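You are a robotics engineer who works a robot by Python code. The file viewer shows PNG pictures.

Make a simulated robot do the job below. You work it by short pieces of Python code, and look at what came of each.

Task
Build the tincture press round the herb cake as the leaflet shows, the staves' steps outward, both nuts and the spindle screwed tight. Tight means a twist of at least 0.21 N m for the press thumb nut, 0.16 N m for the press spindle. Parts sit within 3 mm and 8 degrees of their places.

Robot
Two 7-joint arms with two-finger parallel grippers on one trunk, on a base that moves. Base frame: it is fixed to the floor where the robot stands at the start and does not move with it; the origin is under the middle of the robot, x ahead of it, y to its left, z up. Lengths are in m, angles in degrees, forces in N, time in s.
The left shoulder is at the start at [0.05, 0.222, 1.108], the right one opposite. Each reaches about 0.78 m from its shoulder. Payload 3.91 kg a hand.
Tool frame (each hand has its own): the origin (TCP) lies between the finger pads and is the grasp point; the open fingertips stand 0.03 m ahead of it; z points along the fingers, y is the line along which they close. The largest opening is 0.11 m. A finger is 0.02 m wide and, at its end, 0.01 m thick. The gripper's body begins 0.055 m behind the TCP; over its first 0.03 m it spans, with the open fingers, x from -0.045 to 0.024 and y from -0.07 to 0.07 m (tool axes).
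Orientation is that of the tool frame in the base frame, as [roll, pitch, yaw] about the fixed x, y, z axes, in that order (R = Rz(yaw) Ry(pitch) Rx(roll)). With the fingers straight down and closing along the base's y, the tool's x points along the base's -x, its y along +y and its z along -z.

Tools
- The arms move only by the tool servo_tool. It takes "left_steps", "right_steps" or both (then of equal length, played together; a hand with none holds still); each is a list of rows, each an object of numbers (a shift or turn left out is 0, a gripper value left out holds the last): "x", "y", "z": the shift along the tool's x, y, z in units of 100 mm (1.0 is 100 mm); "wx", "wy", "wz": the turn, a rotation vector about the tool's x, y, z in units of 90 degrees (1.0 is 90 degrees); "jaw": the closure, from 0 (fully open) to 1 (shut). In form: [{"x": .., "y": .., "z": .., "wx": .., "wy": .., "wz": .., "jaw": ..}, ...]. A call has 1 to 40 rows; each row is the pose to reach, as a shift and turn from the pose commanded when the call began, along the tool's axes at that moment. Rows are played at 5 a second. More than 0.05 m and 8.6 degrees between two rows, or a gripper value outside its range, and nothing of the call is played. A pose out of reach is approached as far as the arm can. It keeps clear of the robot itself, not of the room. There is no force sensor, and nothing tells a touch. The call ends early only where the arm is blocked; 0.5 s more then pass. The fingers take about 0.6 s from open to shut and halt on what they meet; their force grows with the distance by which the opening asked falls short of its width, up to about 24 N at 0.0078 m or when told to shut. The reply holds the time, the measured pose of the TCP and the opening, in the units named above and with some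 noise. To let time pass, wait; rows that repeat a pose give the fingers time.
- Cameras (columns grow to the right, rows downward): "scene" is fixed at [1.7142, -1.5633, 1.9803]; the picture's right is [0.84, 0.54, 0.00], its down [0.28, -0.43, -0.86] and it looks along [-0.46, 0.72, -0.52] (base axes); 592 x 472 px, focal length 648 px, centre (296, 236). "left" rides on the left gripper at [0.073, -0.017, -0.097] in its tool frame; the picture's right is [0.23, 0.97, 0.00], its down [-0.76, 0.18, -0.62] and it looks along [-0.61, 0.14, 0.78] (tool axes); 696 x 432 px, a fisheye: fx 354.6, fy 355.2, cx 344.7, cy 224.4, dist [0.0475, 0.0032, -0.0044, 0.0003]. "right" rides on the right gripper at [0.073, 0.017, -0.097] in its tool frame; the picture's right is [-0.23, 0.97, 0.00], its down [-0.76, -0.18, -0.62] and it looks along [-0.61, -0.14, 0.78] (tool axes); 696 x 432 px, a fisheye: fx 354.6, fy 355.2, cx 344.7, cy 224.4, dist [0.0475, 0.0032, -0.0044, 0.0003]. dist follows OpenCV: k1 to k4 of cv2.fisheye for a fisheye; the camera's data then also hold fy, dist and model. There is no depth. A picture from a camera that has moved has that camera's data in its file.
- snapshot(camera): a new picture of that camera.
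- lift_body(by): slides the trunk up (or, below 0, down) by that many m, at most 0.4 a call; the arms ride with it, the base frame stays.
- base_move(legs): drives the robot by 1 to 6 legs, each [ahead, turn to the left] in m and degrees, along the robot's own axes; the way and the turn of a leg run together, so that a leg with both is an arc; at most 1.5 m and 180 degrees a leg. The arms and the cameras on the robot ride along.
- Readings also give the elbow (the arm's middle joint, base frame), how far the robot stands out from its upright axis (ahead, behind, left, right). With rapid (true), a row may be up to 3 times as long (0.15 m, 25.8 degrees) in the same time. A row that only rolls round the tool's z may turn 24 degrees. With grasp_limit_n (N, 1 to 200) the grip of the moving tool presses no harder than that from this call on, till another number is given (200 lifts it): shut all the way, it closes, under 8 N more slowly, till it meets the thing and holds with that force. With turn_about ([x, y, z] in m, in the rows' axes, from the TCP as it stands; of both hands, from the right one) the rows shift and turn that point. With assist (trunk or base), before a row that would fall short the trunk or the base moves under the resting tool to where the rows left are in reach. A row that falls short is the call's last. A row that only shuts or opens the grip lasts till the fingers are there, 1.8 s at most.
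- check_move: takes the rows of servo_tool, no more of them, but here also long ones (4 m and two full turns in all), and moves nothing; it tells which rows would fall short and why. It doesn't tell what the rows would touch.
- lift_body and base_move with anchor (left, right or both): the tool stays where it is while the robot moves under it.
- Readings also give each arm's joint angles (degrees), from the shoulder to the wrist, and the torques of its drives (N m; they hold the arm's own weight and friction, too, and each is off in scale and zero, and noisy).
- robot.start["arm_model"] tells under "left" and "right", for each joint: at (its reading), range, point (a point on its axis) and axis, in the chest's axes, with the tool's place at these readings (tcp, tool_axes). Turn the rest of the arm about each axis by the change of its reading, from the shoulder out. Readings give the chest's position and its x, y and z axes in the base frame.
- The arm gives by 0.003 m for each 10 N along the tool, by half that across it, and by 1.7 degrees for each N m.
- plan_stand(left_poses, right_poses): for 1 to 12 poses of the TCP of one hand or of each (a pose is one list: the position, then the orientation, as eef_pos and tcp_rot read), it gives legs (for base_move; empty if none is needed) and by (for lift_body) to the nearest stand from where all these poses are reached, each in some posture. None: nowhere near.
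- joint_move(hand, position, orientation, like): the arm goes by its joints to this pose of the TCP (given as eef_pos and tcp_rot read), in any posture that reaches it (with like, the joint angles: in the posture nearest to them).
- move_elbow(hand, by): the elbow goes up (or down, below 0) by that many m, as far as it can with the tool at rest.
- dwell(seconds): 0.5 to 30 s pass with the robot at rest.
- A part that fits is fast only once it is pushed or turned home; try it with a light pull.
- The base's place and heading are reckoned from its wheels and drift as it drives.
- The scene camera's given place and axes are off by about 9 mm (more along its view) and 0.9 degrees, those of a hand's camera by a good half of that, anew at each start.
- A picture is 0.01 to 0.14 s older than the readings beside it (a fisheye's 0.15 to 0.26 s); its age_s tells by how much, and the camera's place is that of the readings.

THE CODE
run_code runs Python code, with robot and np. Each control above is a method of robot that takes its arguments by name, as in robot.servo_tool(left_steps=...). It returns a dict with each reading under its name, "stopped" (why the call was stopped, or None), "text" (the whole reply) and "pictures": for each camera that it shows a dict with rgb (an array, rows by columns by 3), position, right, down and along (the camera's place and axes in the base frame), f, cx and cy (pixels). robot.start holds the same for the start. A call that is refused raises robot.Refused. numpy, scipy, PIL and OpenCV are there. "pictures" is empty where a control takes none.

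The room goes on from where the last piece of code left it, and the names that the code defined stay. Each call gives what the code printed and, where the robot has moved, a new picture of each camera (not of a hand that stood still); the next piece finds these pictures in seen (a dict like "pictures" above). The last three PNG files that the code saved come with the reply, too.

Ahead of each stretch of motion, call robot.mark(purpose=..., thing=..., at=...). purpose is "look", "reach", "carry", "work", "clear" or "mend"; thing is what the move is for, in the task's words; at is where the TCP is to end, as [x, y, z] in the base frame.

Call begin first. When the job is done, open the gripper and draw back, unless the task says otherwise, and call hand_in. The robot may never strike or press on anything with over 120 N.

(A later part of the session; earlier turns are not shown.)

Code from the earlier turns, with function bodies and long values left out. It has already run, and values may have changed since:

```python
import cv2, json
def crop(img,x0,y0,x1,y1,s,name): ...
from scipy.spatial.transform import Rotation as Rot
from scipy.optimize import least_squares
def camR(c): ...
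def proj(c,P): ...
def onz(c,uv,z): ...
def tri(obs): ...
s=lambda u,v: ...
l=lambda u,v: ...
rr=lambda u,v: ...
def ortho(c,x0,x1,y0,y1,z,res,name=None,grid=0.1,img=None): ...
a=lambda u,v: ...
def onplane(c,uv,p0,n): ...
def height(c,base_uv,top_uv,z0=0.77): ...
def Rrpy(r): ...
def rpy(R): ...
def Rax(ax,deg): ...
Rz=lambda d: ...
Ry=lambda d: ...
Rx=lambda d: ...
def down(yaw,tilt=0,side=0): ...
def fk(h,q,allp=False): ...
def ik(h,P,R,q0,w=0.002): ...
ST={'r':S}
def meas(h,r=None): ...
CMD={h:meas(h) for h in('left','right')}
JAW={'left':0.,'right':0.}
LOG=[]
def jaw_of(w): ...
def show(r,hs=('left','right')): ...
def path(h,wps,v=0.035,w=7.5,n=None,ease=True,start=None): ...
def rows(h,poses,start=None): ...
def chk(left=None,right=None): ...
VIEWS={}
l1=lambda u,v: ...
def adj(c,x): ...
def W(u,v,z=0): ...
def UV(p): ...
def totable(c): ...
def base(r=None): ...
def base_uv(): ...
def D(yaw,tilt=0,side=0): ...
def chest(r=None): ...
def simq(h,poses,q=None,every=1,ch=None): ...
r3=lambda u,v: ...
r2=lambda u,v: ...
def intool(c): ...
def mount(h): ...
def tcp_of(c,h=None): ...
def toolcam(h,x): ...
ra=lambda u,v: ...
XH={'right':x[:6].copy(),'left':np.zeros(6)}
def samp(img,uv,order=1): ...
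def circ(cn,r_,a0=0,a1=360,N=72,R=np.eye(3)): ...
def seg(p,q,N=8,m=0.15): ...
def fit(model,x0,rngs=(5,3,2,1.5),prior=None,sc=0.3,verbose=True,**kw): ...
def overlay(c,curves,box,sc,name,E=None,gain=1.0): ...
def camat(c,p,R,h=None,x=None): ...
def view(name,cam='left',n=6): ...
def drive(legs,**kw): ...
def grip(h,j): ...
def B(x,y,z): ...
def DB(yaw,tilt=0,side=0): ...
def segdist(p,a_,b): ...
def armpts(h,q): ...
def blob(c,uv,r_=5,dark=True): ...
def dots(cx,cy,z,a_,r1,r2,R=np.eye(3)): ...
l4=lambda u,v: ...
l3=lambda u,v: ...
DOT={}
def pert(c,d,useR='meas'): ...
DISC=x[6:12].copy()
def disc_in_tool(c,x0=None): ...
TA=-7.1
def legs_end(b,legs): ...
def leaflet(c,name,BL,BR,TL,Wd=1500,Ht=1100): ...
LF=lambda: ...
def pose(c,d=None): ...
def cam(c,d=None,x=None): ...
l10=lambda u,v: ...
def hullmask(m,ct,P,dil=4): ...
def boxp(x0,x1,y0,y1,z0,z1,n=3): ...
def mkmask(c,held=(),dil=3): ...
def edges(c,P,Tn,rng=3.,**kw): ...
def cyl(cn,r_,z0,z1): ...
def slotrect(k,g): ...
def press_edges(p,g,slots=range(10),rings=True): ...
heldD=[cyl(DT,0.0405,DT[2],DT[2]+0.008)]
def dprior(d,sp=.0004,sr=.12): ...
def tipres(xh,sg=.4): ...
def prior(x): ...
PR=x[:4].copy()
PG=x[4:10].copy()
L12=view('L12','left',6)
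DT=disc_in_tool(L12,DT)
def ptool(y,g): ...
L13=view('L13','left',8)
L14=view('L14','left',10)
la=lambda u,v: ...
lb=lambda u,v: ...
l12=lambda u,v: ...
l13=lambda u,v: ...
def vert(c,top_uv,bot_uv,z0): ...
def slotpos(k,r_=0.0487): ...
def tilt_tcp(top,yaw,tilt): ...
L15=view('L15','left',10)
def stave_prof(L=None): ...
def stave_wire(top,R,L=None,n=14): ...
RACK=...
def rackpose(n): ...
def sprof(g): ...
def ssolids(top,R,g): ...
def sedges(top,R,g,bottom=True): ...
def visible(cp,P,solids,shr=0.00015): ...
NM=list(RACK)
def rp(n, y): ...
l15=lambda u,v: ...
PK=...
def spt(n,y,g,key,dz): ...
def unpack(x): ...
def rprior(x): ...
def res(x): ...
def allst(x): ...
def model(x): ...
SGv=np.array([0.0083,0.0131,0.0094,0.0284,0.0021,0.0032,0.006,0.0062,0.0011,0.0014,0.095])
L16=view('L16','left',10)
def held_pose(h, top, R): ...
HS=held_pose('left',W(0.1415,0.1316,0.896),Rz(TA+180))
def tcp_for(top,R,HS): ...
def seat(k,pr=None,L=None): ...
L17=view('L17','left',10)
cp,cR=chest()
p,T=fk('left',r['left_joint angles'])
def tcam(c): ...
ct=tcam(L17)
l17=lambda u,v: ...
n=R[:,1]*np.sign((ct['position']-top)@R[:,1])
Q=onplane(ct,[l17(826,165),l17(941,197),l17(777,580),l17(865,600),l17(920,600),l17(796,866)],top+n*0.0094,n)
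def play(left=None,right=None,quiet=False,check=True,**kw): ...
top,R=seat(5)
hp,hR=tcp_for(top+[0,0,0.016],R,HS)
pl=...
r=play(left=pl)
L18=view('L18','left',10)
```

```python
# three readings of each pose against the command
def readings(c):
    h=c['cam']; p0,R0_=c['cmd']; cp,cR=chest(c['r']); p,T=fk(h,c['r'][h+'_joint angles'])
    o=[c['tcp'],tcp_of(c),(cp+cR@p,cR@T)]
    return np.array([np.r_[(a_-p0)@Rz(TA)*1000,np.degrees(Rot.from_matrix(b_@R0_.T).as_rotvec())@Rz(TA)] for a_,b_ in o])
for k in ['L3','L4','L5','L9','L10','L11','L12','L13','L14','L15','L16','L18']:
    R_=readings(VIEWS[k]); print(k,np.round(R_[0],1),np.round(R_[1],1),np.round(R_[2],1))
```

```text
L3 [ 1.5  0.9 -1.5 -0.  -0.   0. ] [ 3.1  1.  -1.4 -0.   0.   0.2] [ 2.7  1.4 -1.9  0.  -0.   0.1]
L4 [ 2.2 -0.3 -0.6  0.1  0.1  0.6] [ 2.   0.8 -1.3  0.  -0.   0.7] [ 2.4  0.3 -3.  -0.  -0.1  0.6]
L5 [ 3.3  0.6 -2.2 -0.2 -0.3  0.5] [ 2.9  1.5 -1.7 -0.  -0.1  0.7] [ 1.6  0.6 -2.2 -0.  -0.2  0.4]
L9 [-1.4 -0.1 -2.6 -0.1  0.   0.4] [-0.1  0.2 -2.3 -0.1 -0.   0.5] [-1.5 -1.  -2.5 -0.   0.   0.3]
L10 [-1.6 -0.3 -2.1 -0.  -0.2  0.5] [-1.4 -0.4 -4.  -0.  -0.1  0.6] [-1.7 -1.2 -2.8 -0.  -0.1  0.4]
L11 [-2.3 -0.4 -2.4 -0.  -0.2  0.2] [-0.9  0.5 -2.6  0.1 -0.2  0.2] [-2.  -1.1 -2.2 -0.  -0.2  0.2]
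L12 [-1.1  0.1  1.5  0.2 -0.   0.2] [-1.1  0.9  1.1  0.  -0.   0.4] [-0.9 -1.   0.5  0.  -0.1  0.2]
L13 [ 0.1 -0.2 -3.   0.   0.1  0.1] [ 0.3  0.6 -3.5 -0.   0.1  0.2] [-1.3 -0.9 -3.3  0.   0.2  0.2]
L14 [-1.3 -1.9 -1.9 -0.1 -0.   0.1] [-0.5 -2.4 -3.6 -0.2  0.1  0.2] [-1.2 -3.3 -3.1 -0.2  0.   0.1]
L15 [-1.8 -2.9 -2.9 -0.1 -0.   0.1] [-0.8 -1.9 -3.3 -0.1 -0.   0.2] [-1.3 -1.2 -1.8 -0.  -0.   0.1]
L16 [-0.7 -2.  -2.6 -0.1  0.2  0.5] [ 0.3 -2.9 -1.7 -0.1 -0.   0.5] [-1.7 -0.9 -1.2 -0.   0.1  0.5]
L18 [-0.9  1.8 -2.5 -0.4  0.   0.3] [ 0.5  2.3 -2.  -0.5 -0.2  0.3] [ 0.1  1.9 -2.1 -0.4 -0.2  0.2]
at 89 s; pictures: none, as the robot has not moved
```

```python
def pose0(c):
    if 'p0' not in c:
        h=c['cam']; cp,cR=chest(c['r']); p,T=fk(h,c['r'][h+'_joint angles']); o=[c['tcp'],tcp_of(c),(cp+cR@p,cR@T)]; w_=np.array([.38,.38,.24])
        c['p0']=(w_@np.array([a_ for a_,b_ in o]),Rot.from_matrix(np.array([b_ for a_,b_ in o])).mean().as_matrix())
    return c['p0']
def pose(c,d=None):
    p,R=pose0(c)
    if d is None: d=c.get('d',np.zeros(6))
    return p+d[:3],Rot.from_rotvec(d[3:6]).as_matrix()@R
for c in VIEWS.values(): c.pop('d',None)
def dprior(d,sp=.00045,sr=.06): return list(d[:3]/sp)+list(d[3:]/np.radians(sr))
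def getdots(c,cc,P,rb):
    uv0=proj(cc,P); out=[]
    for u in uv0:
        if not(rb+4<u[0]<696-rb-4 and rb+4<u[1]<432-rb-4): out.append([np.nan]*2); continue
        g_=c['f32'].mean(2); b=blob(c,u,rb); 
        con=np.median(g_[int(b[1])-rb-2,int(b[0])-3:int(b[0])+4])-g_[int(b[1]),int(b[0])] if np.isfinite(b).all() else 0
        out.append(b if con>60 and np.linalg.norm(b-u)<rb else [np.nan]*2)
    return np.array(out)
p,R=pose(L12); Pd=dots(DT[0],DT[1],DT[2],DT[3],DISC[4],DISC[5])@R.T+p; d_=Pd[1]-Pd[0]; DP=np.r_[Pd[0],np.arctan2(d_[1],d_[0])]
dsk=lambda y,r1:dots(y[0],y[1],y[2],y[3],r1,2*r1)
PR[2]=Pd[0][2]-0.010
DO={'L3':DOT['L3'],'L4':DOT['L4']}
for k,rb in(('L12',10),('L13',5),('L18',8)):
    c=VIEWS[k]; DO[k]=getdots(c,cam(c),dsk(DP,.0136),rb); print(k,np.isfinite(DO[k][:,0]).sum(),np.nanmean(DO[k]-proj(cam(c),dsk(DP,.0136)),0))
    mkmask(c); 
L12['mask']=mkmask(L12,heldD)
for c in(L13,L18): hullmask(c['mask'],cam(c),cyl(DP,0.0405,DP[2]-.01,DP[2]),3)
hullmask(L18['mask'],tcam(L18),np.vstack(ssolids(*HS,SGv)),5)
KS=['L9','L10','L11','L12','L13','L18','L3','L4']
def up(x): return x[:4],x[4:10],x[10:16],x[16:20],x[20],x[21:25],x[25],x[26:].reshape(-1,6)
def model(x):
    pr,pg,xh,dp,r1,d0,eb,Dv=up(x); g=pg+eb*np.array([1,-1,-1,1,-1,0])*0
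    return [(cam(VIEWS[k],Dv[i],xh),*press_edges(pr,g)) for i,k in enumerate(KS[:6])]
def prior(x):
    pr,pg,xh,dp,r1,d0,eb,Dv=up(x); o=sum([dprior(d) for d in Dv],[])+tipres(xh)+[eb]
    for i,k in enumerate(KS):
        if k in DO: e=(proj(cam(VIEWS[k],Dv[i],xh),dsk(d0 if k in('L3','L4') else dp,r1))-DO[k]).ravel(); o+=list(e[np.isfinite(e)]/0.15)
    return o
x0=np.r_[PR,PG*.986,XH['left'],DP,.0136,DISC[:4],0,np.zeros(48)]
x=fit(model,x0,rngs=(4,2.5,1.5),prior=prior,sc=0.25)
pr,pg,xh,dp,r1,d0,eb,Dv=up(x); print(UV(pr[:3]),pr[3]-TA,pg*1000,'\n',xh[:3]*1000,np.degrees(xh[3:]),'\n',UV(dp[:3]),r1,UV(d0[:3]))
for k,d in zip(KS,Dv): print(k,np.round(d[:3]*1000,2),np.round(np.degrees(d[3:]),2))
print(np.round(tipres(xh),1))
J=fit.so.jac; print('sd',np.sqrt(np.diag(np.linalg.pinv(J.T@J)))[:21]*0.25*1000)
m=model(x); overlay(m[5][0],[m[5][1]],(150,0,480,130),4.5,'a.png');XG=x.copy()
```

```text
L12 16 [0.0132 0.0107]
L13 18 [-0.6651 -1.0631]
L18 12 [-2.1185  4.4172]
n 1292 med res 0.119 inl 0.97
[[0.5545 0.1983 0.8241]] -0.29055060657538956 [41.5612 56.1108 10.2821 67.8023 74.6342 -2.1462] 
 [-4.478   2.0975  2.582 ] [ 0.4615  0.2487 -0.54  ] 
 [[0.5552 0.198  0.8364]] 0.013555701000577895 [[0.3235 0.9424 0.81  ]]
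L9 [ 0.08 -0.38  0.09] [-0.04 -0.02 -0.04]
L10 [ 0.99  0.09 -0.16] [ 0.01 -0.01  0.01]
L11 [-0.03  1.87 -0.11] [-1.99  0.01  0.06]
L12 [0.3  0.05 0.  ] [-0.07  0.05 -0.07]
L13 [-0.3   0.06  1.08] [ 0.08 -0.02  0.02]
L18 [-0.56 -2.93 -0.  ] [ 0.01  0.03 -0.01]
L3 [-0.2  -0.24 -0.25] [-0.    0.01  0.01]
L4 [0.2  0.24 0.25] [-0.   -0.01 -0.18]
[ 0.4  0.8 -1.6  0.1  0.5 -0.6 -0.4 -0.3]
sd [  0.3705   0.3956   0.537  133.7504   0.0878   0.1116   0.0248   0.1335   0.1472   0.0665   0.3155   0.2149   0.3556   1.1883   1.9489   1.524    0.3683
   0.3938   0.5346   2.5224   0.032 ]
at 89 s; pictures: a.png
```

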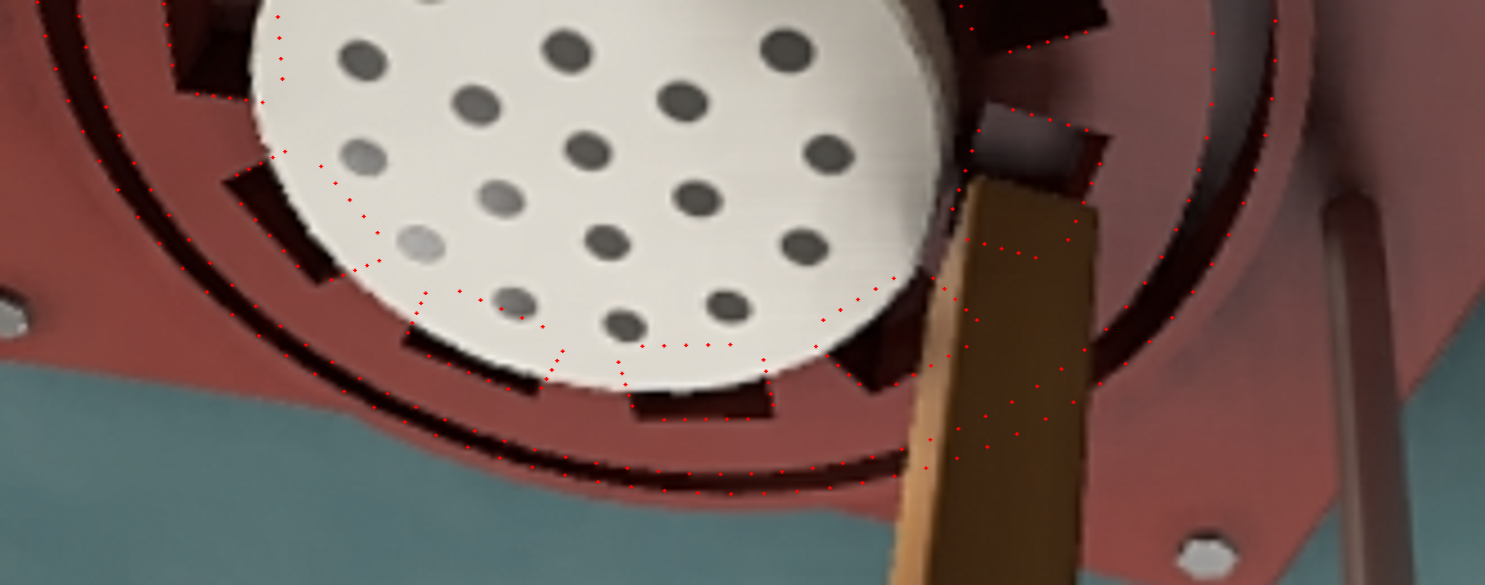

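```python
def fit(model,x0,rngs=(5,3,2,1.5),prior=None,sc=0.3,verbose=True,infl=2.0,**kw):
    x=np.array(x0,float)
    for rng in rngs:
        E=[edges(m[0],m[1],m[2],rng,**{**kw,**(m[3] if len(m)>3 else {})}) for m in model(x)]; k=sc*max(1,rng/2)
        def fe(x): return np.concatenate([(((proj(m[0],m[1])-e)*n).sum(1))[ok] for m,(e,n,ok) in zip(model(x),E)])
        def f(x):
            e=fe(x)/k; e=np.sign(e)*np.sqrt(np.log1p(e*e))/infl
            return np.r_[e,prior(x)] if prior else e
        so=least_squares(f,x,x_scale='jac',max_nfev=40); x=so.x
    e=fe(x)
    if verbose: print('n',len(e),'med res',np.median(np.abs(e)).round(3),'inl',(np.abs(e)<0.6).mean().round(2))
    fit.E=E; fit.so=so; fit.sd=np.sqrt(np.diag(np.linalg.pinv(so.jac.T@so.jac)))
    return x
def prior(x):
    pr,pg,xh,dp,r1,d0,eb,Dv=up(x); o=sum([dprior(d,.0006,.08) for d in Dv],[])+tipres(xh)+[eb]
    for i,k in enumerate(KS):
        if k in DO: e=(proj(cam(VIEWS[k],Dv[i],xh),dsk(d0 if k in('L3','L4') else dp,r1))-DO[k]).ravel(); o+=list(e[np.isfinite(e)]/0.2)
    return o
x0=XG.copy(); x0[26:]=0; x0[26+30+1]=-0.002
x=fit(model,x0,rngs=(4,2.5,1.5),prior=prior)
pr,pg,xh,dp,r1,d0,eb,Dv=up(x); print(UV(pr[:3]),pr[3]-TA,pg*1000,'\n',xh[:3]*1000,np.degrees(xh[3:]),'\n',UV(dp[:3]),r1,UV(d0[:3]))
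for k,d in zip(KS,Dv): print(k,np.round(d[:3]*1000,2),np.round(np.degrees(d[3:]),2))
print(np.round(tipres(xh),1)); print('sd',fit.sd[:21]*1000)
print([np.round(np.median(np.abs((((proj(m[0],m[1])-e)*n).sum(1))[ok])),2) for m,(e,n,ok) in zip(model(x),fit.E)]); XG=x.copy()
```

```text
n 1168 med res 0.129 inl 0.99
[[0.5544 0.1986 0.8241]] -0.26127774014538474 [41.4953 56.0806 10.2824 67.7314 74.5761 -2.109 ] 
 [-4.426   2.1102  2.3117] [ 0.4421  0.2167 -0.552 ] 
 [[0.5551 0.1982 0.8364]] 0.013544098222592504 [[0.3234 0.9426 0.8105]]
L9 [ 0.03 -0.2  -0.16] [-0.03  0.01 -0.01]
L10 [ 0.65  0.37 -0.52] [ 0.03 -0.04  0.02]
L11 [0.21 1.07 0.94] [-0.01  0.02 -0.02]
L12 [ 0.24  0.52 -0.34] [-0.05  0.05 -0.03]
L13 [-0.47  0.47  0.45] [ 0.07 -0.    0.02]
L18 [-0.65 -2.23 -0.37] [-0.03  0.01 -0.02]
L3 [-0.19 -0.29 -0.32] [-0.01  0.02  0.05]
L4 [0.19 0.29 0.32] [-0.   -0.02 -0.06]
[ 1.1  0.9 -0.8 -0.1  0.2 -0.7 -0.7 -0.6]
sd [  0.2988   0.3818   0.6205 108.2985   0.1141   0.1404   0.0356   0.1661   0.1837   0.1156   0.2601   0.1782   0.2369   1.047    1.5856   1.2274   0.2918
   0.3823   0.6006   1.9769   0.0364]
[np.float64(0.1), np.float64(0.12), np.float64(0.13), np.float64(0.14), np.float64(0.16), np.float64(0.11)]
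at 89 s; pictures: none, as the robot has not moved
```

```python
XH['left']=xh.copy(); PR=pr.copy(); PG=pg.copy(); DP=dp.copy(); DR1=r1
for k,d in zip(KS,Dv): VIEWS[k]['d']=d.copy()
# rack: regular grid with yaw + small individual offsets
def rk(n,z):  # z: u0,v0,pu,pv,ztop,yaw
    i,j,t=RACK[n]; s_=1 if t=='E' else -1; R=Rz(TA+z[5])
    return W(z[0],z[1],z[4])+R@np.array([-z[2]*i-s_*0.0024,z[3]*j,0]),R@Rz(0 if t=='E' else 180)
def up2(x): return x[:6],x[6:14],x[14:32].reshape(3,6),x[32:].reshape(-1,2)
def allst(x):
    z,g,Dv,Y=up2(x); G=np.r_[g,.0011,.0014,z[4]-0.821]; return [(rk(n,z)[0]+Rz(TA)@np.r_[Y[i],0],rk(n,z)[1],G) for i,n in enumerate(NM)]
x0=np.r_[0.232,0.0745,0.047,0.056,0.8935,0.5,SGv[:8],np.zeros(38)]
def res(x):
    z,g,Dv,Y=up2(x); A=allst(x); o=[]
    for n,c,f,pk in PK:
        cc=cam(c,Dv[0] if c is L14 else Dv[1]); top,R,G=A[NM.index(n)]; up_,lo=sprof(G); pp=np.vstack([up_,lo[1:]])
        for key,uv in pk.items():
            hw=G[2]-(0.001 if key[0] in(2,3) else 0)
            o+=list((proj(cc,top+R@np.array([pp[key[0]][0],key[1]*(1 if RACK[n][2]=='E' else -1)*hw,pp[key[0]][1]]))[0]-f(*uv))/.6)
    return np.array(o+rprior(x))
def rprior(x):
    z,g,Dv,Y=up2(x); return sum([dprior(d,.0006,.08) for d in Dv],[])+list((Y/.0003).ravel())+list((g[4:]-SGv[4:8])/.0003)
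x=least_squares(res,x0,x_scale='jac').x; print(x[:14])
A=allst(x); sol_=sum([ssolids(*a_) for a_ in A],[]); Pall=np.vstack([sedges(*a_,bottom=False)[0] for a_ in A]); VV=(L14,L15,L16)
for c in VV: mkmask(c)
VM=[visible(cam(c)['position'],Pall,sol_) for c in VV]; nper=len(Pall)//10; VM[2][NM.index('B3')*nper:][:nper]=False
def model(x):
    z,g,Dv,Y=up2(x); E=[sedges(*a_,bottom=False) for a_ in allst(x)]; P=np.vstack([e[0] for e in E]);T=np.vstack([e[1] for e in E])
    return [(cam(c,d),P[m],T[m]) for c,d,m in zip(VV,Dv,VM)]
x=fit(model,x,rngs=(3,2,1.5),prior=rprior,thr=3); z,g,Dv2,Y=up2(x); print(z,g*1000); print(np.round(Dv2[:,:3]*1000,2),np.round(np.degrees(Dv2[:,3:]),2)); print(np.round(Y*1000,1).T)
XR=x.copy(); m=model(x); overlay(m[2][0],[m[2][1]],(200,0,600,270),3.7,'a.png',gain=1.5);
```

```text
[ 0.2321  0.0738  0.0472  0.0561  0.8926 -0.2545  0.0084  0.0132  0.0101  0.0278  0.0021  0.0033  0.0057  0.006 ]
n 2019 med res 0.267 inl 0.74
[ 0.2317  0.0724  0.0468  0.0561  0.8947 -0.4646] [ 8.7294 13.7331  9.9243 27.9643  2.2012  3.2325  6.1254  6.2076]
[[-0.1   0.45 -0.16]
 [ 0.28 -0.79  0.45]
 [-0.17  0.34 -0.29]] [[ 0.01 -0.01  0.  ]
 [ 0.06  0.06  0.  ]
 [ 0.03  0.05 -0.01]]
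[[ 0.1  0.   0.1  0.5 -0.  -0.2 -0.1  0.1 -0.2 -0.3]
 [ 0.3  0.2  0.  -0.2 -0.2  0.4  0.2 -0.1 -0.2 -0.4]]
at 89 s; pictures: a.png
```

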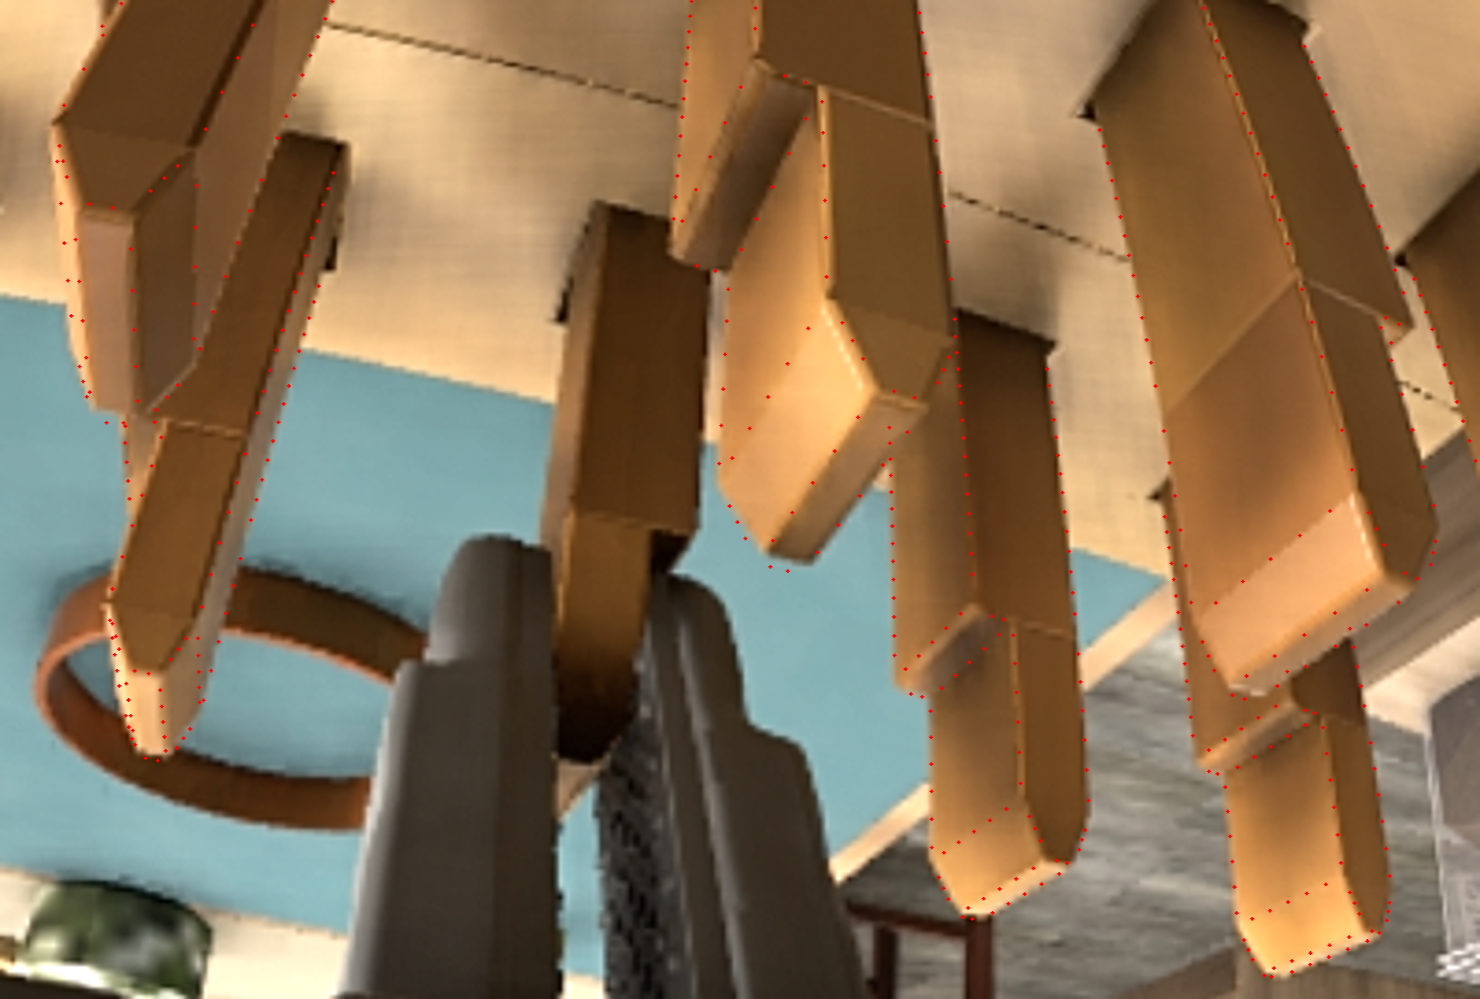

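```python
SGv=np.r_[g,.0011,.0014,.088]; RZ=z.copy(); RY=Y.copy()
for c,d in zip(VV,Dv2): c['d']=d.copy()
def rackpose(n): t,R=rk(n,RZ); return t+Rz(TA)@np.r_[RY[NM.index(n)],0],R
def rel(c,top,R): p,Rt=pose(c); return Rt.T@(top-p),Rt.T@R
def hs_apply(HS0,y): return HS0[0]+HS0[1]@y[:3],HS0[1]@Rot.from_rotvec(y[3:6]).as_matrix()
def fit_held(c,HS0,fitL=False,sp=(.001,.0008,.0006),sr=(.3,.8,.8),verbose=True):
    ct=tcam(c); ct['mask']=mkmask(dict(c),dil=1)
    P0,_=sedges(*HS0,SGv); vis=visible(ct['position'],P0,ssolids(*HS0,SGv))&(((P0-HS0[0])@HS0[1])[:,2]<-0.02)
    def model(y):
        G=SGv.copy(); G[10]+=y[6]; P,T=sedges(*hs_apply(HS0,y),G); return [(ct,P[vis],T[vis])]
    y=fit(model,np.zeros(7),rngs=(4,2.5,1.5),prior=lambda y:list(y[:3]/np.array(sp))+list(np.degrees(y[3:6])/np.array(sr))+[y[6]/(.005 if fitL else 1e-5)],thr=3,infl=1.2,verbose=verbose)
    if verbose: print('held: shift mm',np.round(y[:3]*1000,2),'rot',np.round(np.degrees(y[3:6]),2),'dL',round(y[6]*1000,2))
    fit_held.P=model(y)[0][1]; fit_held.ct=ct
    return hs_apply(HS0,y),y[6]
HS0=rel(L16,*rackpose('B3')); print(HS0[0])
HS,dL=fit_held(L17,HS0,True); overlay(fit_held.ct,[fit_held.P],(320,25,420,175),7,'a.png',gain=1.5)
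SGv[10]+=dL; print(SGv[10])
HS,_=fit_held(L18,HS0)
def foot_err(c,HS,k,pr=None):
    p,Rt=pose(c); top=p+Rt@HS[0]; R=Rt@HS[1]; t0,R0_=seat(k,pr); f=np.array([(SGv[1]-SGv[0])/2,0,-SGv[10]])
    e=(top+R@f)-(t0+R0_@f); er=Rot.from_matrix(R@R0_.T).as_rotvec()
    print('foot offset radial,tangential,height mm',np.round(e@R0_*1000,2),'rot',np.round(np.degrees(er@R0_),2)); return e,er,top+R@f
foot_err(L18,HS,5);
```

```text
[-0.0069 -0.0005  0.0087]
n 53 med res 0.22 inl 0.91
held: shift mm [0.59 0.07 0.16] rot [-0.    0.31 -0.28] dL 0.08
0.08808222984047029
n 53 med res 0.203 inl 0.94
held: shift mm [ 0.53 -0.02  0.03] rot [ 0.1   0.18 -0.04] dL 0.0
foot offset radial,tangential,height mm [-1.06  1.75 15.55] rot [ 0.49  0.45 -0.7 ]
at 89 s; pictures: a.png
```

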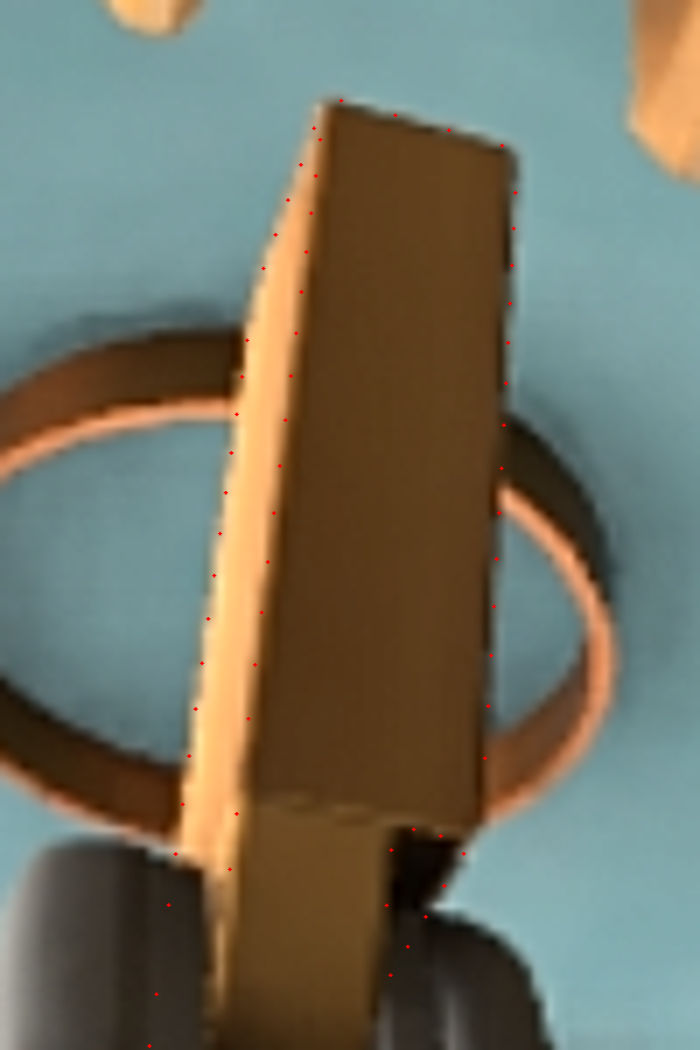

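```python
def corrected(h,c,e,er,pt,rot=True):
    """commanded pose that shifts point pt by -e and turns by -er about it"""
    p,R=CMD[h]; pa,_=pose(c); dR=Rot.from_rotvec(-er*(1 if rot else 0)).as_matrix(); pa2=pt-e+dR@(pa-pt)
    return p+(pa2-pa),dR@R
PLACED={}
def reg(c,HS=None,useprior=(.0015,.1),verbose=True,rngs=(6,3.5,2,1.5),extra=()):
    """register view c to the press model (sets c['d'])"""
    mkmask(c,extra); cc=cam(c,np.zeros(6))
    if HS is not None: hullmask(c['mask'],tcam(c),np.vstack(ssolids(*HS,SGv)),4)
    occ=[cyl(DP,0.0405,DP[2]-.012,DP[2])]+[cyl(PR[:3]+Rz(PR[3])@np.array([s_*.0915,0,0]),.0045,.81,.985) for s_ in(-1,1)]
    sol_=occ+sum([ssolids(*v,SGv) for v in PLACED.values()],[])
    P,T=press_edges(PR,PG,slots=[k for k in range(10) if k not in PLACED]); vis=visible(cc['position'],P,sol_,shr=-0.0015); P,T=P[vis],T[vis]
    Pd=dsk(DP,DR1); vd=visible(cc['position'],Pd+[0,0,.002],sol_[1:],shr=-0.003); uv=np.clip(proj(cc,Pd).astype(int),0,[695,431]); vd&=c['mask'][uv[:,1],uv[:,0]]==0
    d=fit(lambda d:[(cam(c,d),P,T)],np.zeros(6),rngs=rngs,prior=lambda d:dprior(d,*useprior),verbose=verbose)
    c['d']=d; reg.P=P
    rb=int(round(0.0026*355/np.linalg.norm(cc['position']-DP[:3])))+3
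    if vd.sum()>2 and verbose:
        o=getdots(c,cam(c),Pd[vd],rb); print('dots',np.isfinite(o[:,0]).sum(),'shift px',np.nanmedian(o-proj(cam(c),Pd[vd]),0).round(2))
    if verbose: print('reg d mm',np.round(d[:3]@Rz(TA)*1000,2),np.round(np.degrees(d[3:]),2))
    return d
e,er,f=foot_err(L18,HS,5); g,Rg=corrected('left',L18,e,er,f)
pl=path('left',[(g+[0,0,0.012],Rg,None),(g+[0,0,0.002],Rg,None)],v=0.005)
r=play(left=pl)
L19=view('L19','left',10); reg(L19,HS); HS,_=fit_held(L19,HS0); e,er,f=foot_err(L19,HS,5)
overlay(cam(L19),[reg.P],(300,0,450,110),9,'a.png',gain=1.8);
```

```text
foot offset radial,tangential,height mm [-1.06  1.75 15.55] rot [ 0.49  0.45 -0.7 ]
t 89.8 stopped None base [0.9097, -0.7165, 73.6] chest [0.9092, -0.7167, 1.1063]
  left [0.992, -0.2736, 0.9184] [179.5, 30.2, -96.5] gap 0.0079 q [99.0, 20.3, -104.0, 111.4, -115.7, 83.8, -75.5] tau [11.28, 0.65, 5.15, -1.14, -0.53, -0.04, 0.07] elb [0.7071, -0.3118, 1.1471]
  err mm (table axes) left [-0.5 -0.  -2.4] deg [-0.29 -0.02  0.34]
n 121 med res 0.107 inl 0.99
dots 14 shift px [-0.08  0.14]
reg d mm [0.04 0.69 0.79] [-0.    0.02 -0.01]
n 53 med res 0.222 inl 0.94
held: shift mm [0.47 0.14 0.12] rot [ 0.14  0.12 -0.25] dL 0.0
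foot offset radial,tangential,height mm [ 0.63 -1.26  2.99] rot [-0.05 -0.19 -0.09]
at 90 s; pictures: scene, left, a.png
```

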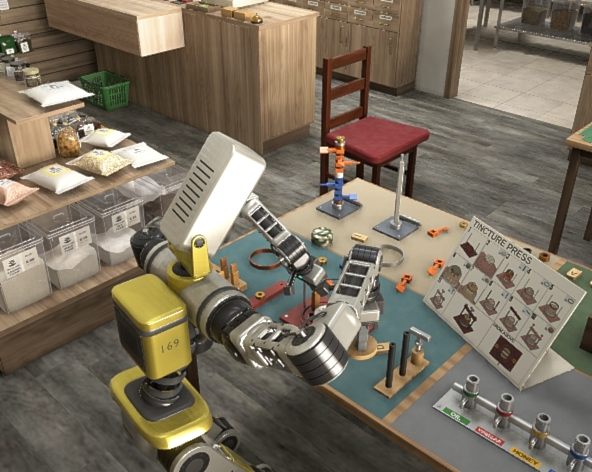

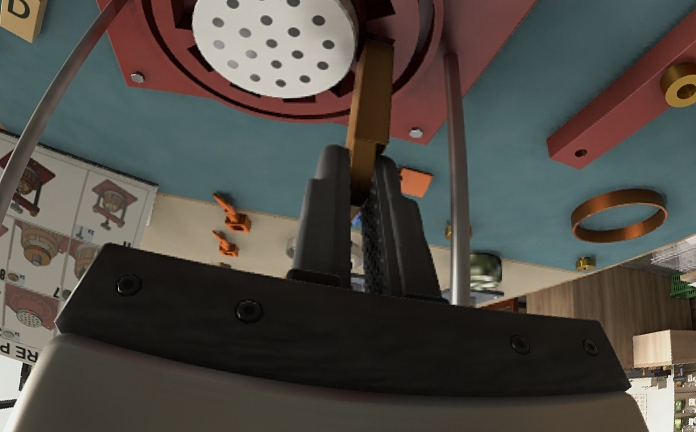

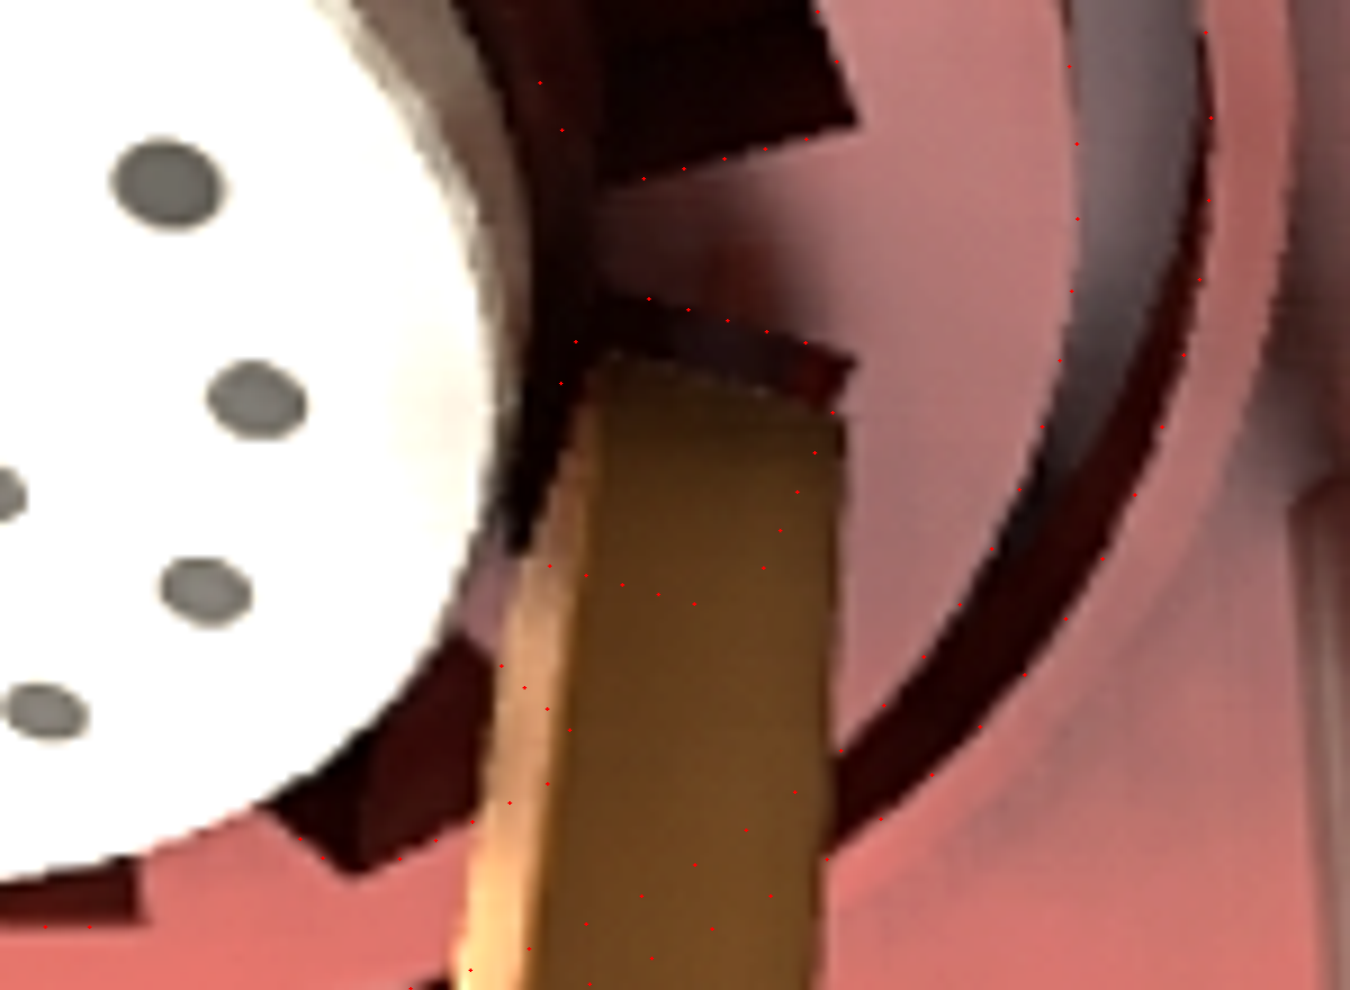

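```python
g,Rg=corrected('left',L19,e,er,f,rot=False)
r=play(left=[(g+[0,0,z_],Rg,1.0) for z_ in(0.002,0.001,-0.0005,-0.002)])
L20=view('L20','left',10); reg(L20,HS); HS,_=fit_held(L20,HS0); e,er,f=foot_err(L20,HS,5)
overlay(cam(L20),[reg.P],(300,0,450,110),7,'a.png',gain=2);
```

```text
t 90.9 stopped None base [0.9097, -0.7165, 73.6] chest [0.9092, -0.7167, 1.1063]
  left [0.9917, -0.2733, 0.913] [179.5, 30.2, -96.5] gap 0.0079 q [98.5, 20.1, -104.3, 111.3, -116.4, 83.5, -75.1] tau [11.4, 0.54, 5.17, -1.43, -0.49, 0.0, 0.04] elb [0.708, -0.3128, 1.1469]
  err mm (table axes) left [-1.5  1.5 -2.8] deg [-0.29 -0.02  0.34]
n 122 med res 0.102 inl 0.99
dots 14 shift px [-0.03  0.1 ]
reg d mm [-0.03 -0.54  1.26] [-0.04  0.03  0.02]
n 53 med res 0.22 inl 0.85
held: shift mm [ 0.58 -0.05  0.1 ] rot [-0.1   0.16 -0.21] dL -0.0
foot offset radial,tangential,height mm [ 0.21 -0.51 -1.95] rot [-0.3  -0.1  -0.07]
at 91 s; pictures: scene, left, a.png
```

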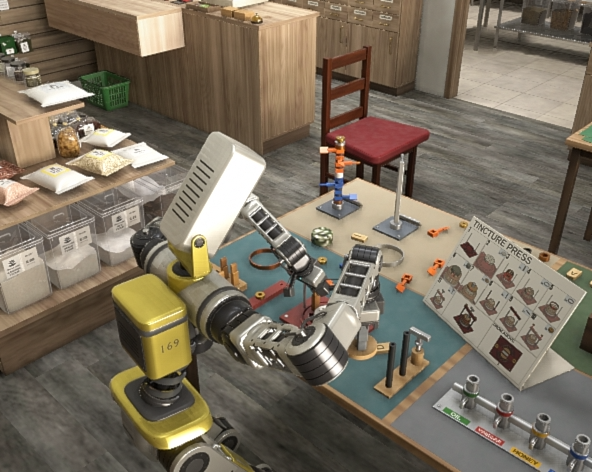

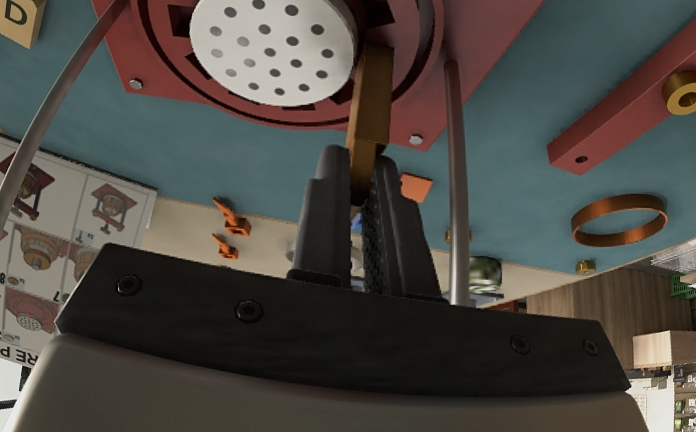

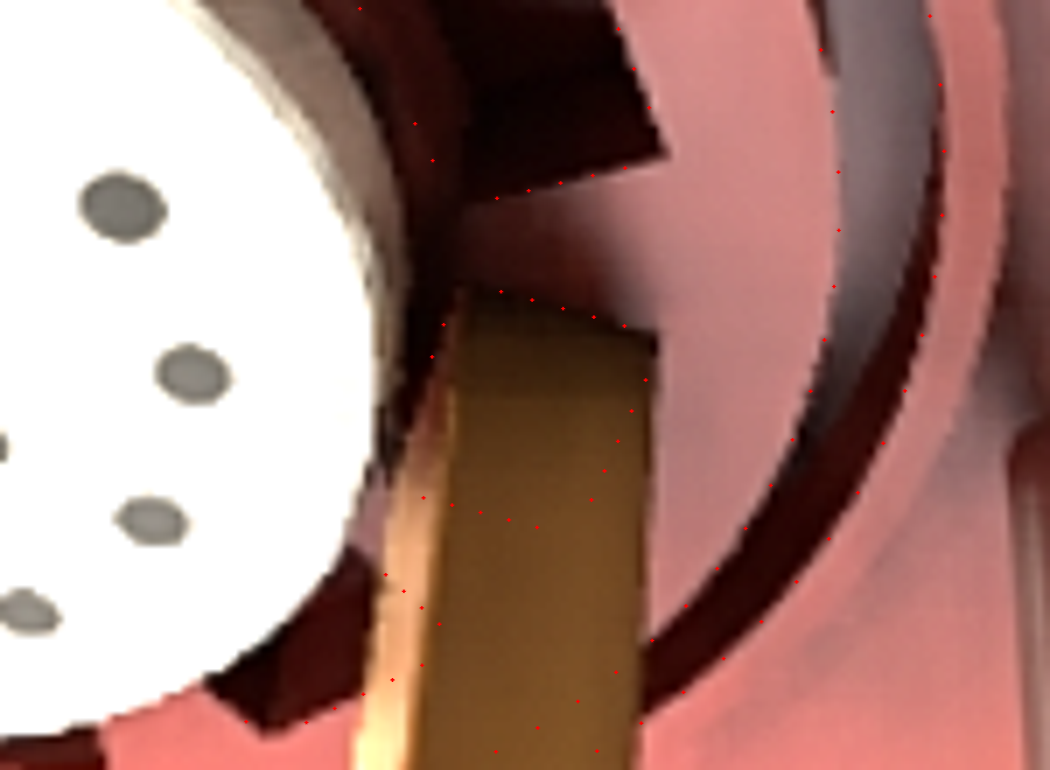

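```python
g,Rg=CMD['left']
r=play(left=[(g+[0,0,-z_],Rg,1.0) for z_ in(0.003,0.006,0.0085,0.0103)])
L21=view('L21','left',10); reg(L21,HS); e,er,f=foot_err(L21,HS,5)
```

```text
t 92.0 stopped None base [0.9097, -0.7165, 73.6] chest [0.9091, -0.717, 1.1064]
  left [0.9917, -0.2736, 0.9051] [179.5, 30.2, -96.5] gap 0.0079 q [97.6, 19.8, -105.2, 111.0, -117.7, 83.0, -74.5] tau [9.58, 0.11, 4.09, -1.24, -0.3, -0.16, 0.1] elb [0.7082, -0.3063, 1.1388]
  err mm (table axes) left [-1.4  1.2 -0.4] deg [-0.29 -0.02  0.34]
n 126 med res 0.118 inl 1.0
dots 17 shift px [-0.05  0.11]
reg d mm [ 0.21 -0.41 -1.25] [-0.04  0.05 -0.01]
foot offset radial,tangential,height mm [  0.09  -0.51 -12.16] rot [-0.35 -0.18 -0.03]
at 92 s; pictures: scene, left
```

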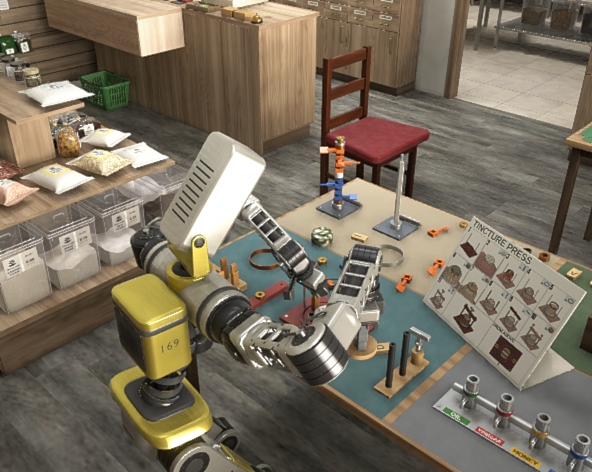

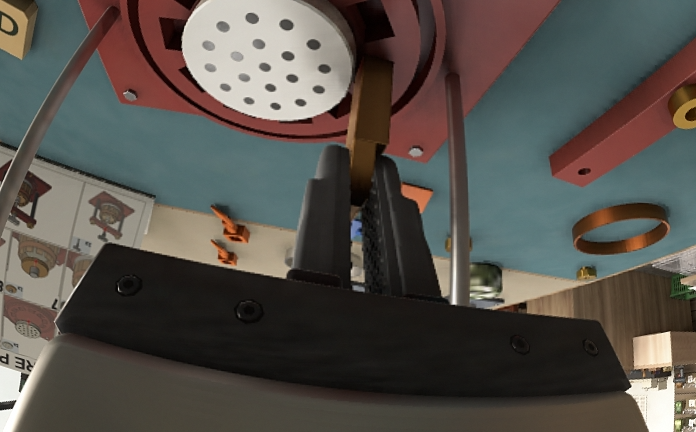

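```python
robot.mark(purpose='work',thing='press stave',at=[float(v) for v in CMD['left'][0]-[0,0,0.002]])
g,Rg=CMD['left']
r=play(left=[(g+[0,0,-z_],Rg,1.0) for z_ in(0.001,0.002)])
L22=view('L22','left',10); reg(L22,HS); e,er,f=foot_err(L22,HS,5)
print(readings(L20),readings(L21),readings(L22))
a1=L21['f32'][110:215,335:400].mean(2); a2=L22['f32'][110:215,335:400].mean(2); print(cv2.phaseCorrelate(a1,a2))
```

```text
t 92.5 stopped None base [0.9097, -0.7165, 73.6] chest [0.909, -0.7171, 1.1063]
  left [0.9918, -0.2737, 0.905] [179.5, 30.3, -96.5] gap 0.0079 q [97.5, 19.7, -105.2, 111.0, -117.7, 83.0, -74.5] tau [8.97, -0.03, 3.76, -1.14, -0.17, -0.3, 0.13] elb [0.7082, -0.3063, 1.1388]
  err mm (table axes) left [-1.3  1.1  1.5] deg [-0.19 -0.02  0.34]
n 125 med res 0.118 inl 1.0
dots 17 shift px [-0.07  0.15]
reg d mm [ 0.07 -0.21 -1.05] [ 0.01  0.05 -0.  ]
foot offset radial,tangential,height mm [  0.04  -0.55 -12.19] rot [-0.42 -0.21 -0.05]
[[-1.4681  1.5089 -2.8375 -0.2913 -0.019   0.3444]
 [-1.0383  1.7173 -3.5135 -0.2861 -0.1476  0.3514]
 [-0.5621  1.1817 -2.0813 -0.3186 -0.0988  0.3239]] [[-1.431   1.2112 -0.4375 -0.2913 -0.019   0.3444]
 [-0.9219  1.3145 -0.0116 -0.2978 -0.071   0.4885]
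 [-0.7334  1.4744 -0.64   -0.1568  0.0131  0.4068]] [[-1.3194  1.1243  1.4625 -0.1913 -0.0182  0.3444]
 [-0.7257  1.1926  1.9226 -0.2328 -0.0482  0.4927]
 [-0.274   0.6502  0.6123 -0.2417  0.0393  0.3077]]
((-0.011845797010913373, -0.02826998877560527), 1.010945096550655)
at 93 s; pictures: scene
```

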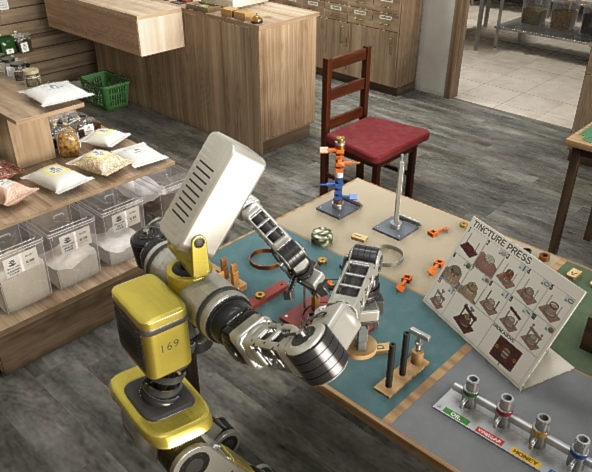

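```python
g,Rg=CMD['left']
r=play(left=[(g+[0,0,z_],Rg,1.0) for z_ in(0.002,0.004,0.0055)])
L23=view('L23','left',8); reg(L23,HS); e,er,f=foot_err(L23,HS,5)
a2=L23['f32'][110:215,335:400].mean(2); print(cv2.phaseCorrelate(a1,a2))
```

```text
t 93.4 stopped None base [0.9097, -0.7165, 73.6] chest [0.9092, -0.7167, 1.1063]
  left [0.9934, -0.2738, 0.9082] [179.5, 30.3, -96.5] gap 0.0079 q [97.8, 19.8, -104.9, 111.1, -117.3, 83.1, -74.6] tau [11.81, 1.25, 5.35, -0.97, -0.39, 0.1, 0.02] elb [0.709, -0.3126, 1.1393]
  err mm (table axes) left [ 0.3  1.2 -0.8] deg [-0.19 -0.02  0.34]
n 126 med res 0.115 inl 0.99
dots 17 shift px [-0.06  0.11]
reg d mm [-0.63 -0.52 -2.81] [-0.06  0.08 -0.02]
foot offset radial,tangential,height mm [ -0.25  -0.25 -11.54] rot [-0.3  -0.14 -0.07]
((0.050839415072566396, -0.1354230111318131), 1.0326950489984128)
at 93 s; pictures: scene
```

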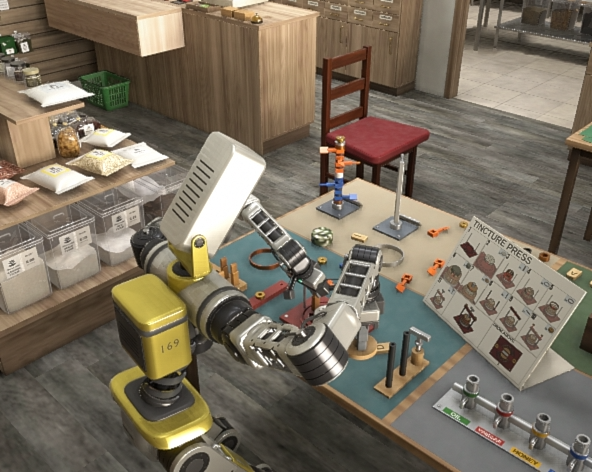

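```python
g,Rg=CMD['left']
r=play(left=[(g+[0,0,z_],Rg,1.0) for z_ in(0.0015,0.0025)])
L24=view('L24','left',8); reg(L24,HS); e,er,f=foot_err(L24,HS,5)
a2=L24['f32'][110:215,335:400].mean(2); print(cv2.phaseCorrelate(a1,a2))
```

```text
t 94.0 stopped None base [0.9097, -0.7165, 73.6] chest [0.9092, -0.7167, 1.1063]
  left [0.9924, -0.2747, 0.9092] [179.5, 30.3, -96.5] gap 0.0079 q [98.0, 19.9, -104.7, 111.2, -117.0, 83.3, -74.8] tau [11.7, 1.17, 5.34, -1.03, -0.41, 0.07, 0.04] elb [0.7084, -0.31, 1.1398]
  err mm (table axes) left [-0.6  0.2 -2.3] deg [-0.19 -0.02  0.34]
n 123 med res 0.106 inl 1.0
dots 17 shift px [-0.05  0.11]
reg d mm [ 0.16 -0.15 -2.77] [-0.04  0.04  0.01]
foot offset radial,tangential,height mm [-0.28 -0.22 -8.93] rot [-0.33 -0.15 -0.05]
((-0.09519172631294737, -0.12843225011314985), 0.6387582318282422)
at 94 s; pictures: scene
```

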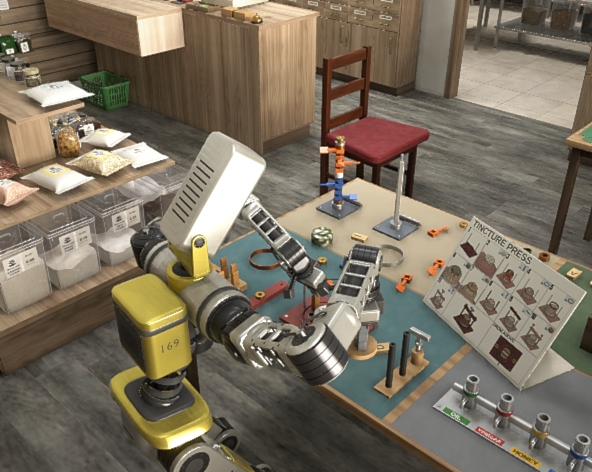

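```python
g,Rg=CMD['left']
r=play(left=[(g+[0,0,-z_],Rg,1.0) for z_ in(0.004,0.007,0.010,0.012,0.012)])
L25=view('L25','left',6); reg(L25,HS); e,er,f=foot_err(L25,HS,5)
a2=L25['f32'][110:215,335:400].mean(2); print(cv2.phaseCorrelate(a1,a2))
r=play(left=[(g+[0,0,-z_],Rg,1.0) for z_ in(0.008,0.004,0.001,-0.0005)])
L26=view('L26','left',6); reg(L26,HS); e,er,f=foot_err(L26,HS,5)
a2=L26['f32'][110:215,335:400].mean(2); print(cv2.phaseCorrelate(a1,a2))
```

```text
t 95.1 stopped None base [0.9097, -0.7165, 73.6] chest [0.9095, -0.7172, 1.1058]
  left [0.9926, -0.2739, 0.904] [179.6, 30.6, -96.5] gap 0.008 q [97.4, 19.7, -105.2, 111.0, -118.1, 83.0, -74.4] tau [7.12, 0.82, 2.1, -0.81, 0.41, -0.45, 0.1] elb [0.7099, -0.3091, 1.138]
  err mm (table axes) left [-0.5  1.   4.5] deg [ 0.11 -0.1   0.29]
n 125 med res 0.126 inl 0.98
dots 17 shift px [-0.01  0.09]
reg d mm [-0.15 -0.45 -0.58] [-0.05  0.07 -0.01]
foot offset radial,tangential,height mm [ -0.41  -0.72 -12.34] rot [-0.67 -0.16 -0.1 ]
((0.19370106453341407, 0.09268600262110738), 0.9743934354664366)
t 96.4 stopped None base [0.9097, -0.7165, 73.6] chest [0.9097, -0.7175, 1.1065]
  left [0.9925, -0.2722, 0.9106] [179.6, 30.1, -96.5] gap 0.0079 q [98.1, 19.9, -104.6, 111.1, -116.9, 83.3, -75.0] tau [11.9, 1.25, 5.37, -1.01, -0.43, 0.11, 0.02] elb [0.7089, -0.3132, 1.1405]
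  err mm (table axes) left [-0.8  2.7 -1.4] deg [-0.39 -0.11  0.29]
n 124 med res 0.113 inl 0.98
dots 16 shift px [-0.04  0.13]
reg d mm [ 0.02 -0.58 -1.85] [-0.    0.05  0.01]
foot offset radial,tangential,height mm [-0.08 -0.9  -7.66] rot [-0.27 -0.12 -0.09]
((-0.07762454534692154, 0.14179426081111046), 0.6447798769169875)
at 96 s; pictures: scene
```

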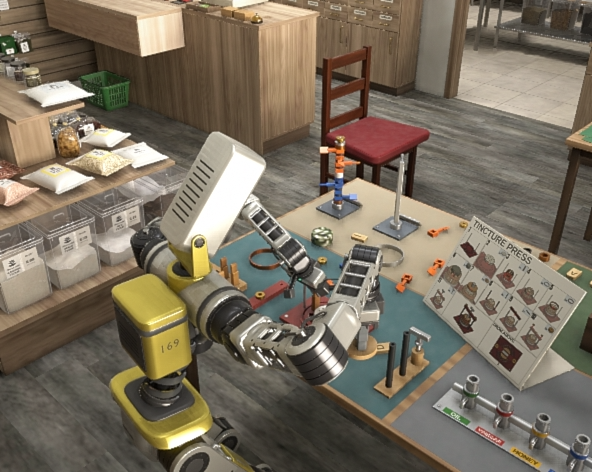

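```python
DEP=0.0122
def seated(k): t,R=seat(k); return t-[0,0,DEP],R
g,Rg=CMD['left']; robot.mark(purpose='carry',thing='press stave',at=[float(v) for v in g-[0,0,.0065]])
g=g-[0,0,0.0065]; jo=jaw_of(0.02)
r=play(left=[(g+[0,0,0.003],Rg,1.0),(g,Rg,1.0),(g,Rg,jo)],quiet=True)
PLACED[5]=seated(5)
OFFR=Rz(TA)@np.array([-0.0007,-0.0006,-0.0024])
def grasp_for(n,tilt=0,yaw=90):
    top,R=rackpose(n); p,Rt=tilt_tcp(top,yaw+RZ[5],tilt); return p-OFFR,Rt
gp,gR=grasp_for('B4',30); print(UV(gp))
robot.mark(purpose='reach',thing='press stave',at=[float(v) for v in gp])
pl=path('left',[(g+Rz(TA)@[0,-0.012,0.035],Rg,None,.6),(W(0.47,0.135,0.965),Rg,None),(W(0.37,0.148,0.975),Rg,None),(W(0.26,0.157,0.975),gR,None),(W(0.13,0.135,0.965),gR,None),(gp+[0,0,0.036],gR,jaw_of(.024),.8),(gp,gR,jaw_of(.022),.45)])
print(len(pl)); simq('left',pl,every=4)
r=play(left=pl+[(gp,gR,1.0)])
Lg=view('g_B4','left',8)
```

```text
[[0.0898 0.1191 0.902 ]]
19
0 [  99.   20. -104.  112. -116.   84.  -75.] err 0.0 0.0 elbow uv [0.23 0.12 1.15]
4 [ 106.   34. -100.  131. -109.   90.  -73.] err 0.0 0.0 elbow uv [0.16 0.09 1.18]
8 [ 109.   69. -102.  139. -111.   83. -100.] err 0.0 0.0 elbow uv [ 0.02 -0.02  1.14]
12 [ 110.  103. -101.  137. -107.   77. -136.] err 0.0 0.0 elbow uv [-0.03 -0.17  1.09]
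16 [ 107.  117. -107.  133. -110.   67. -152.] err 0.0 0.0 elbow uv [-0.02 -0.24  1.07]
18 [ 106.  117. -110.  132. -113.   64. -152.] err 0.0 0.0 elbow uv [-0.02 -0.24  1.07]
t 101.9 stopped None base [0.9097, -0.7165, 73.6] chest [0.9086, -0.717, 1.1054]
  left [0.5664, -0.2918, 0.9008] [-180.0, 29.8, -97.3] gap 0.0079 q [107.4, 117.4, -111.3, 132.5, -113.4, 64.4, -151.6] tau [1.72, -2.5, 4.81, -0.05, -0.22, -0.44, 0.03] elb [0.4155, -0.6397, 1.0641]
  err mm (table axes) left [-1.5 -1.1 -1.2] deg [-0.2   0.    0.26]
at 102 s; pictures: scene, left
```

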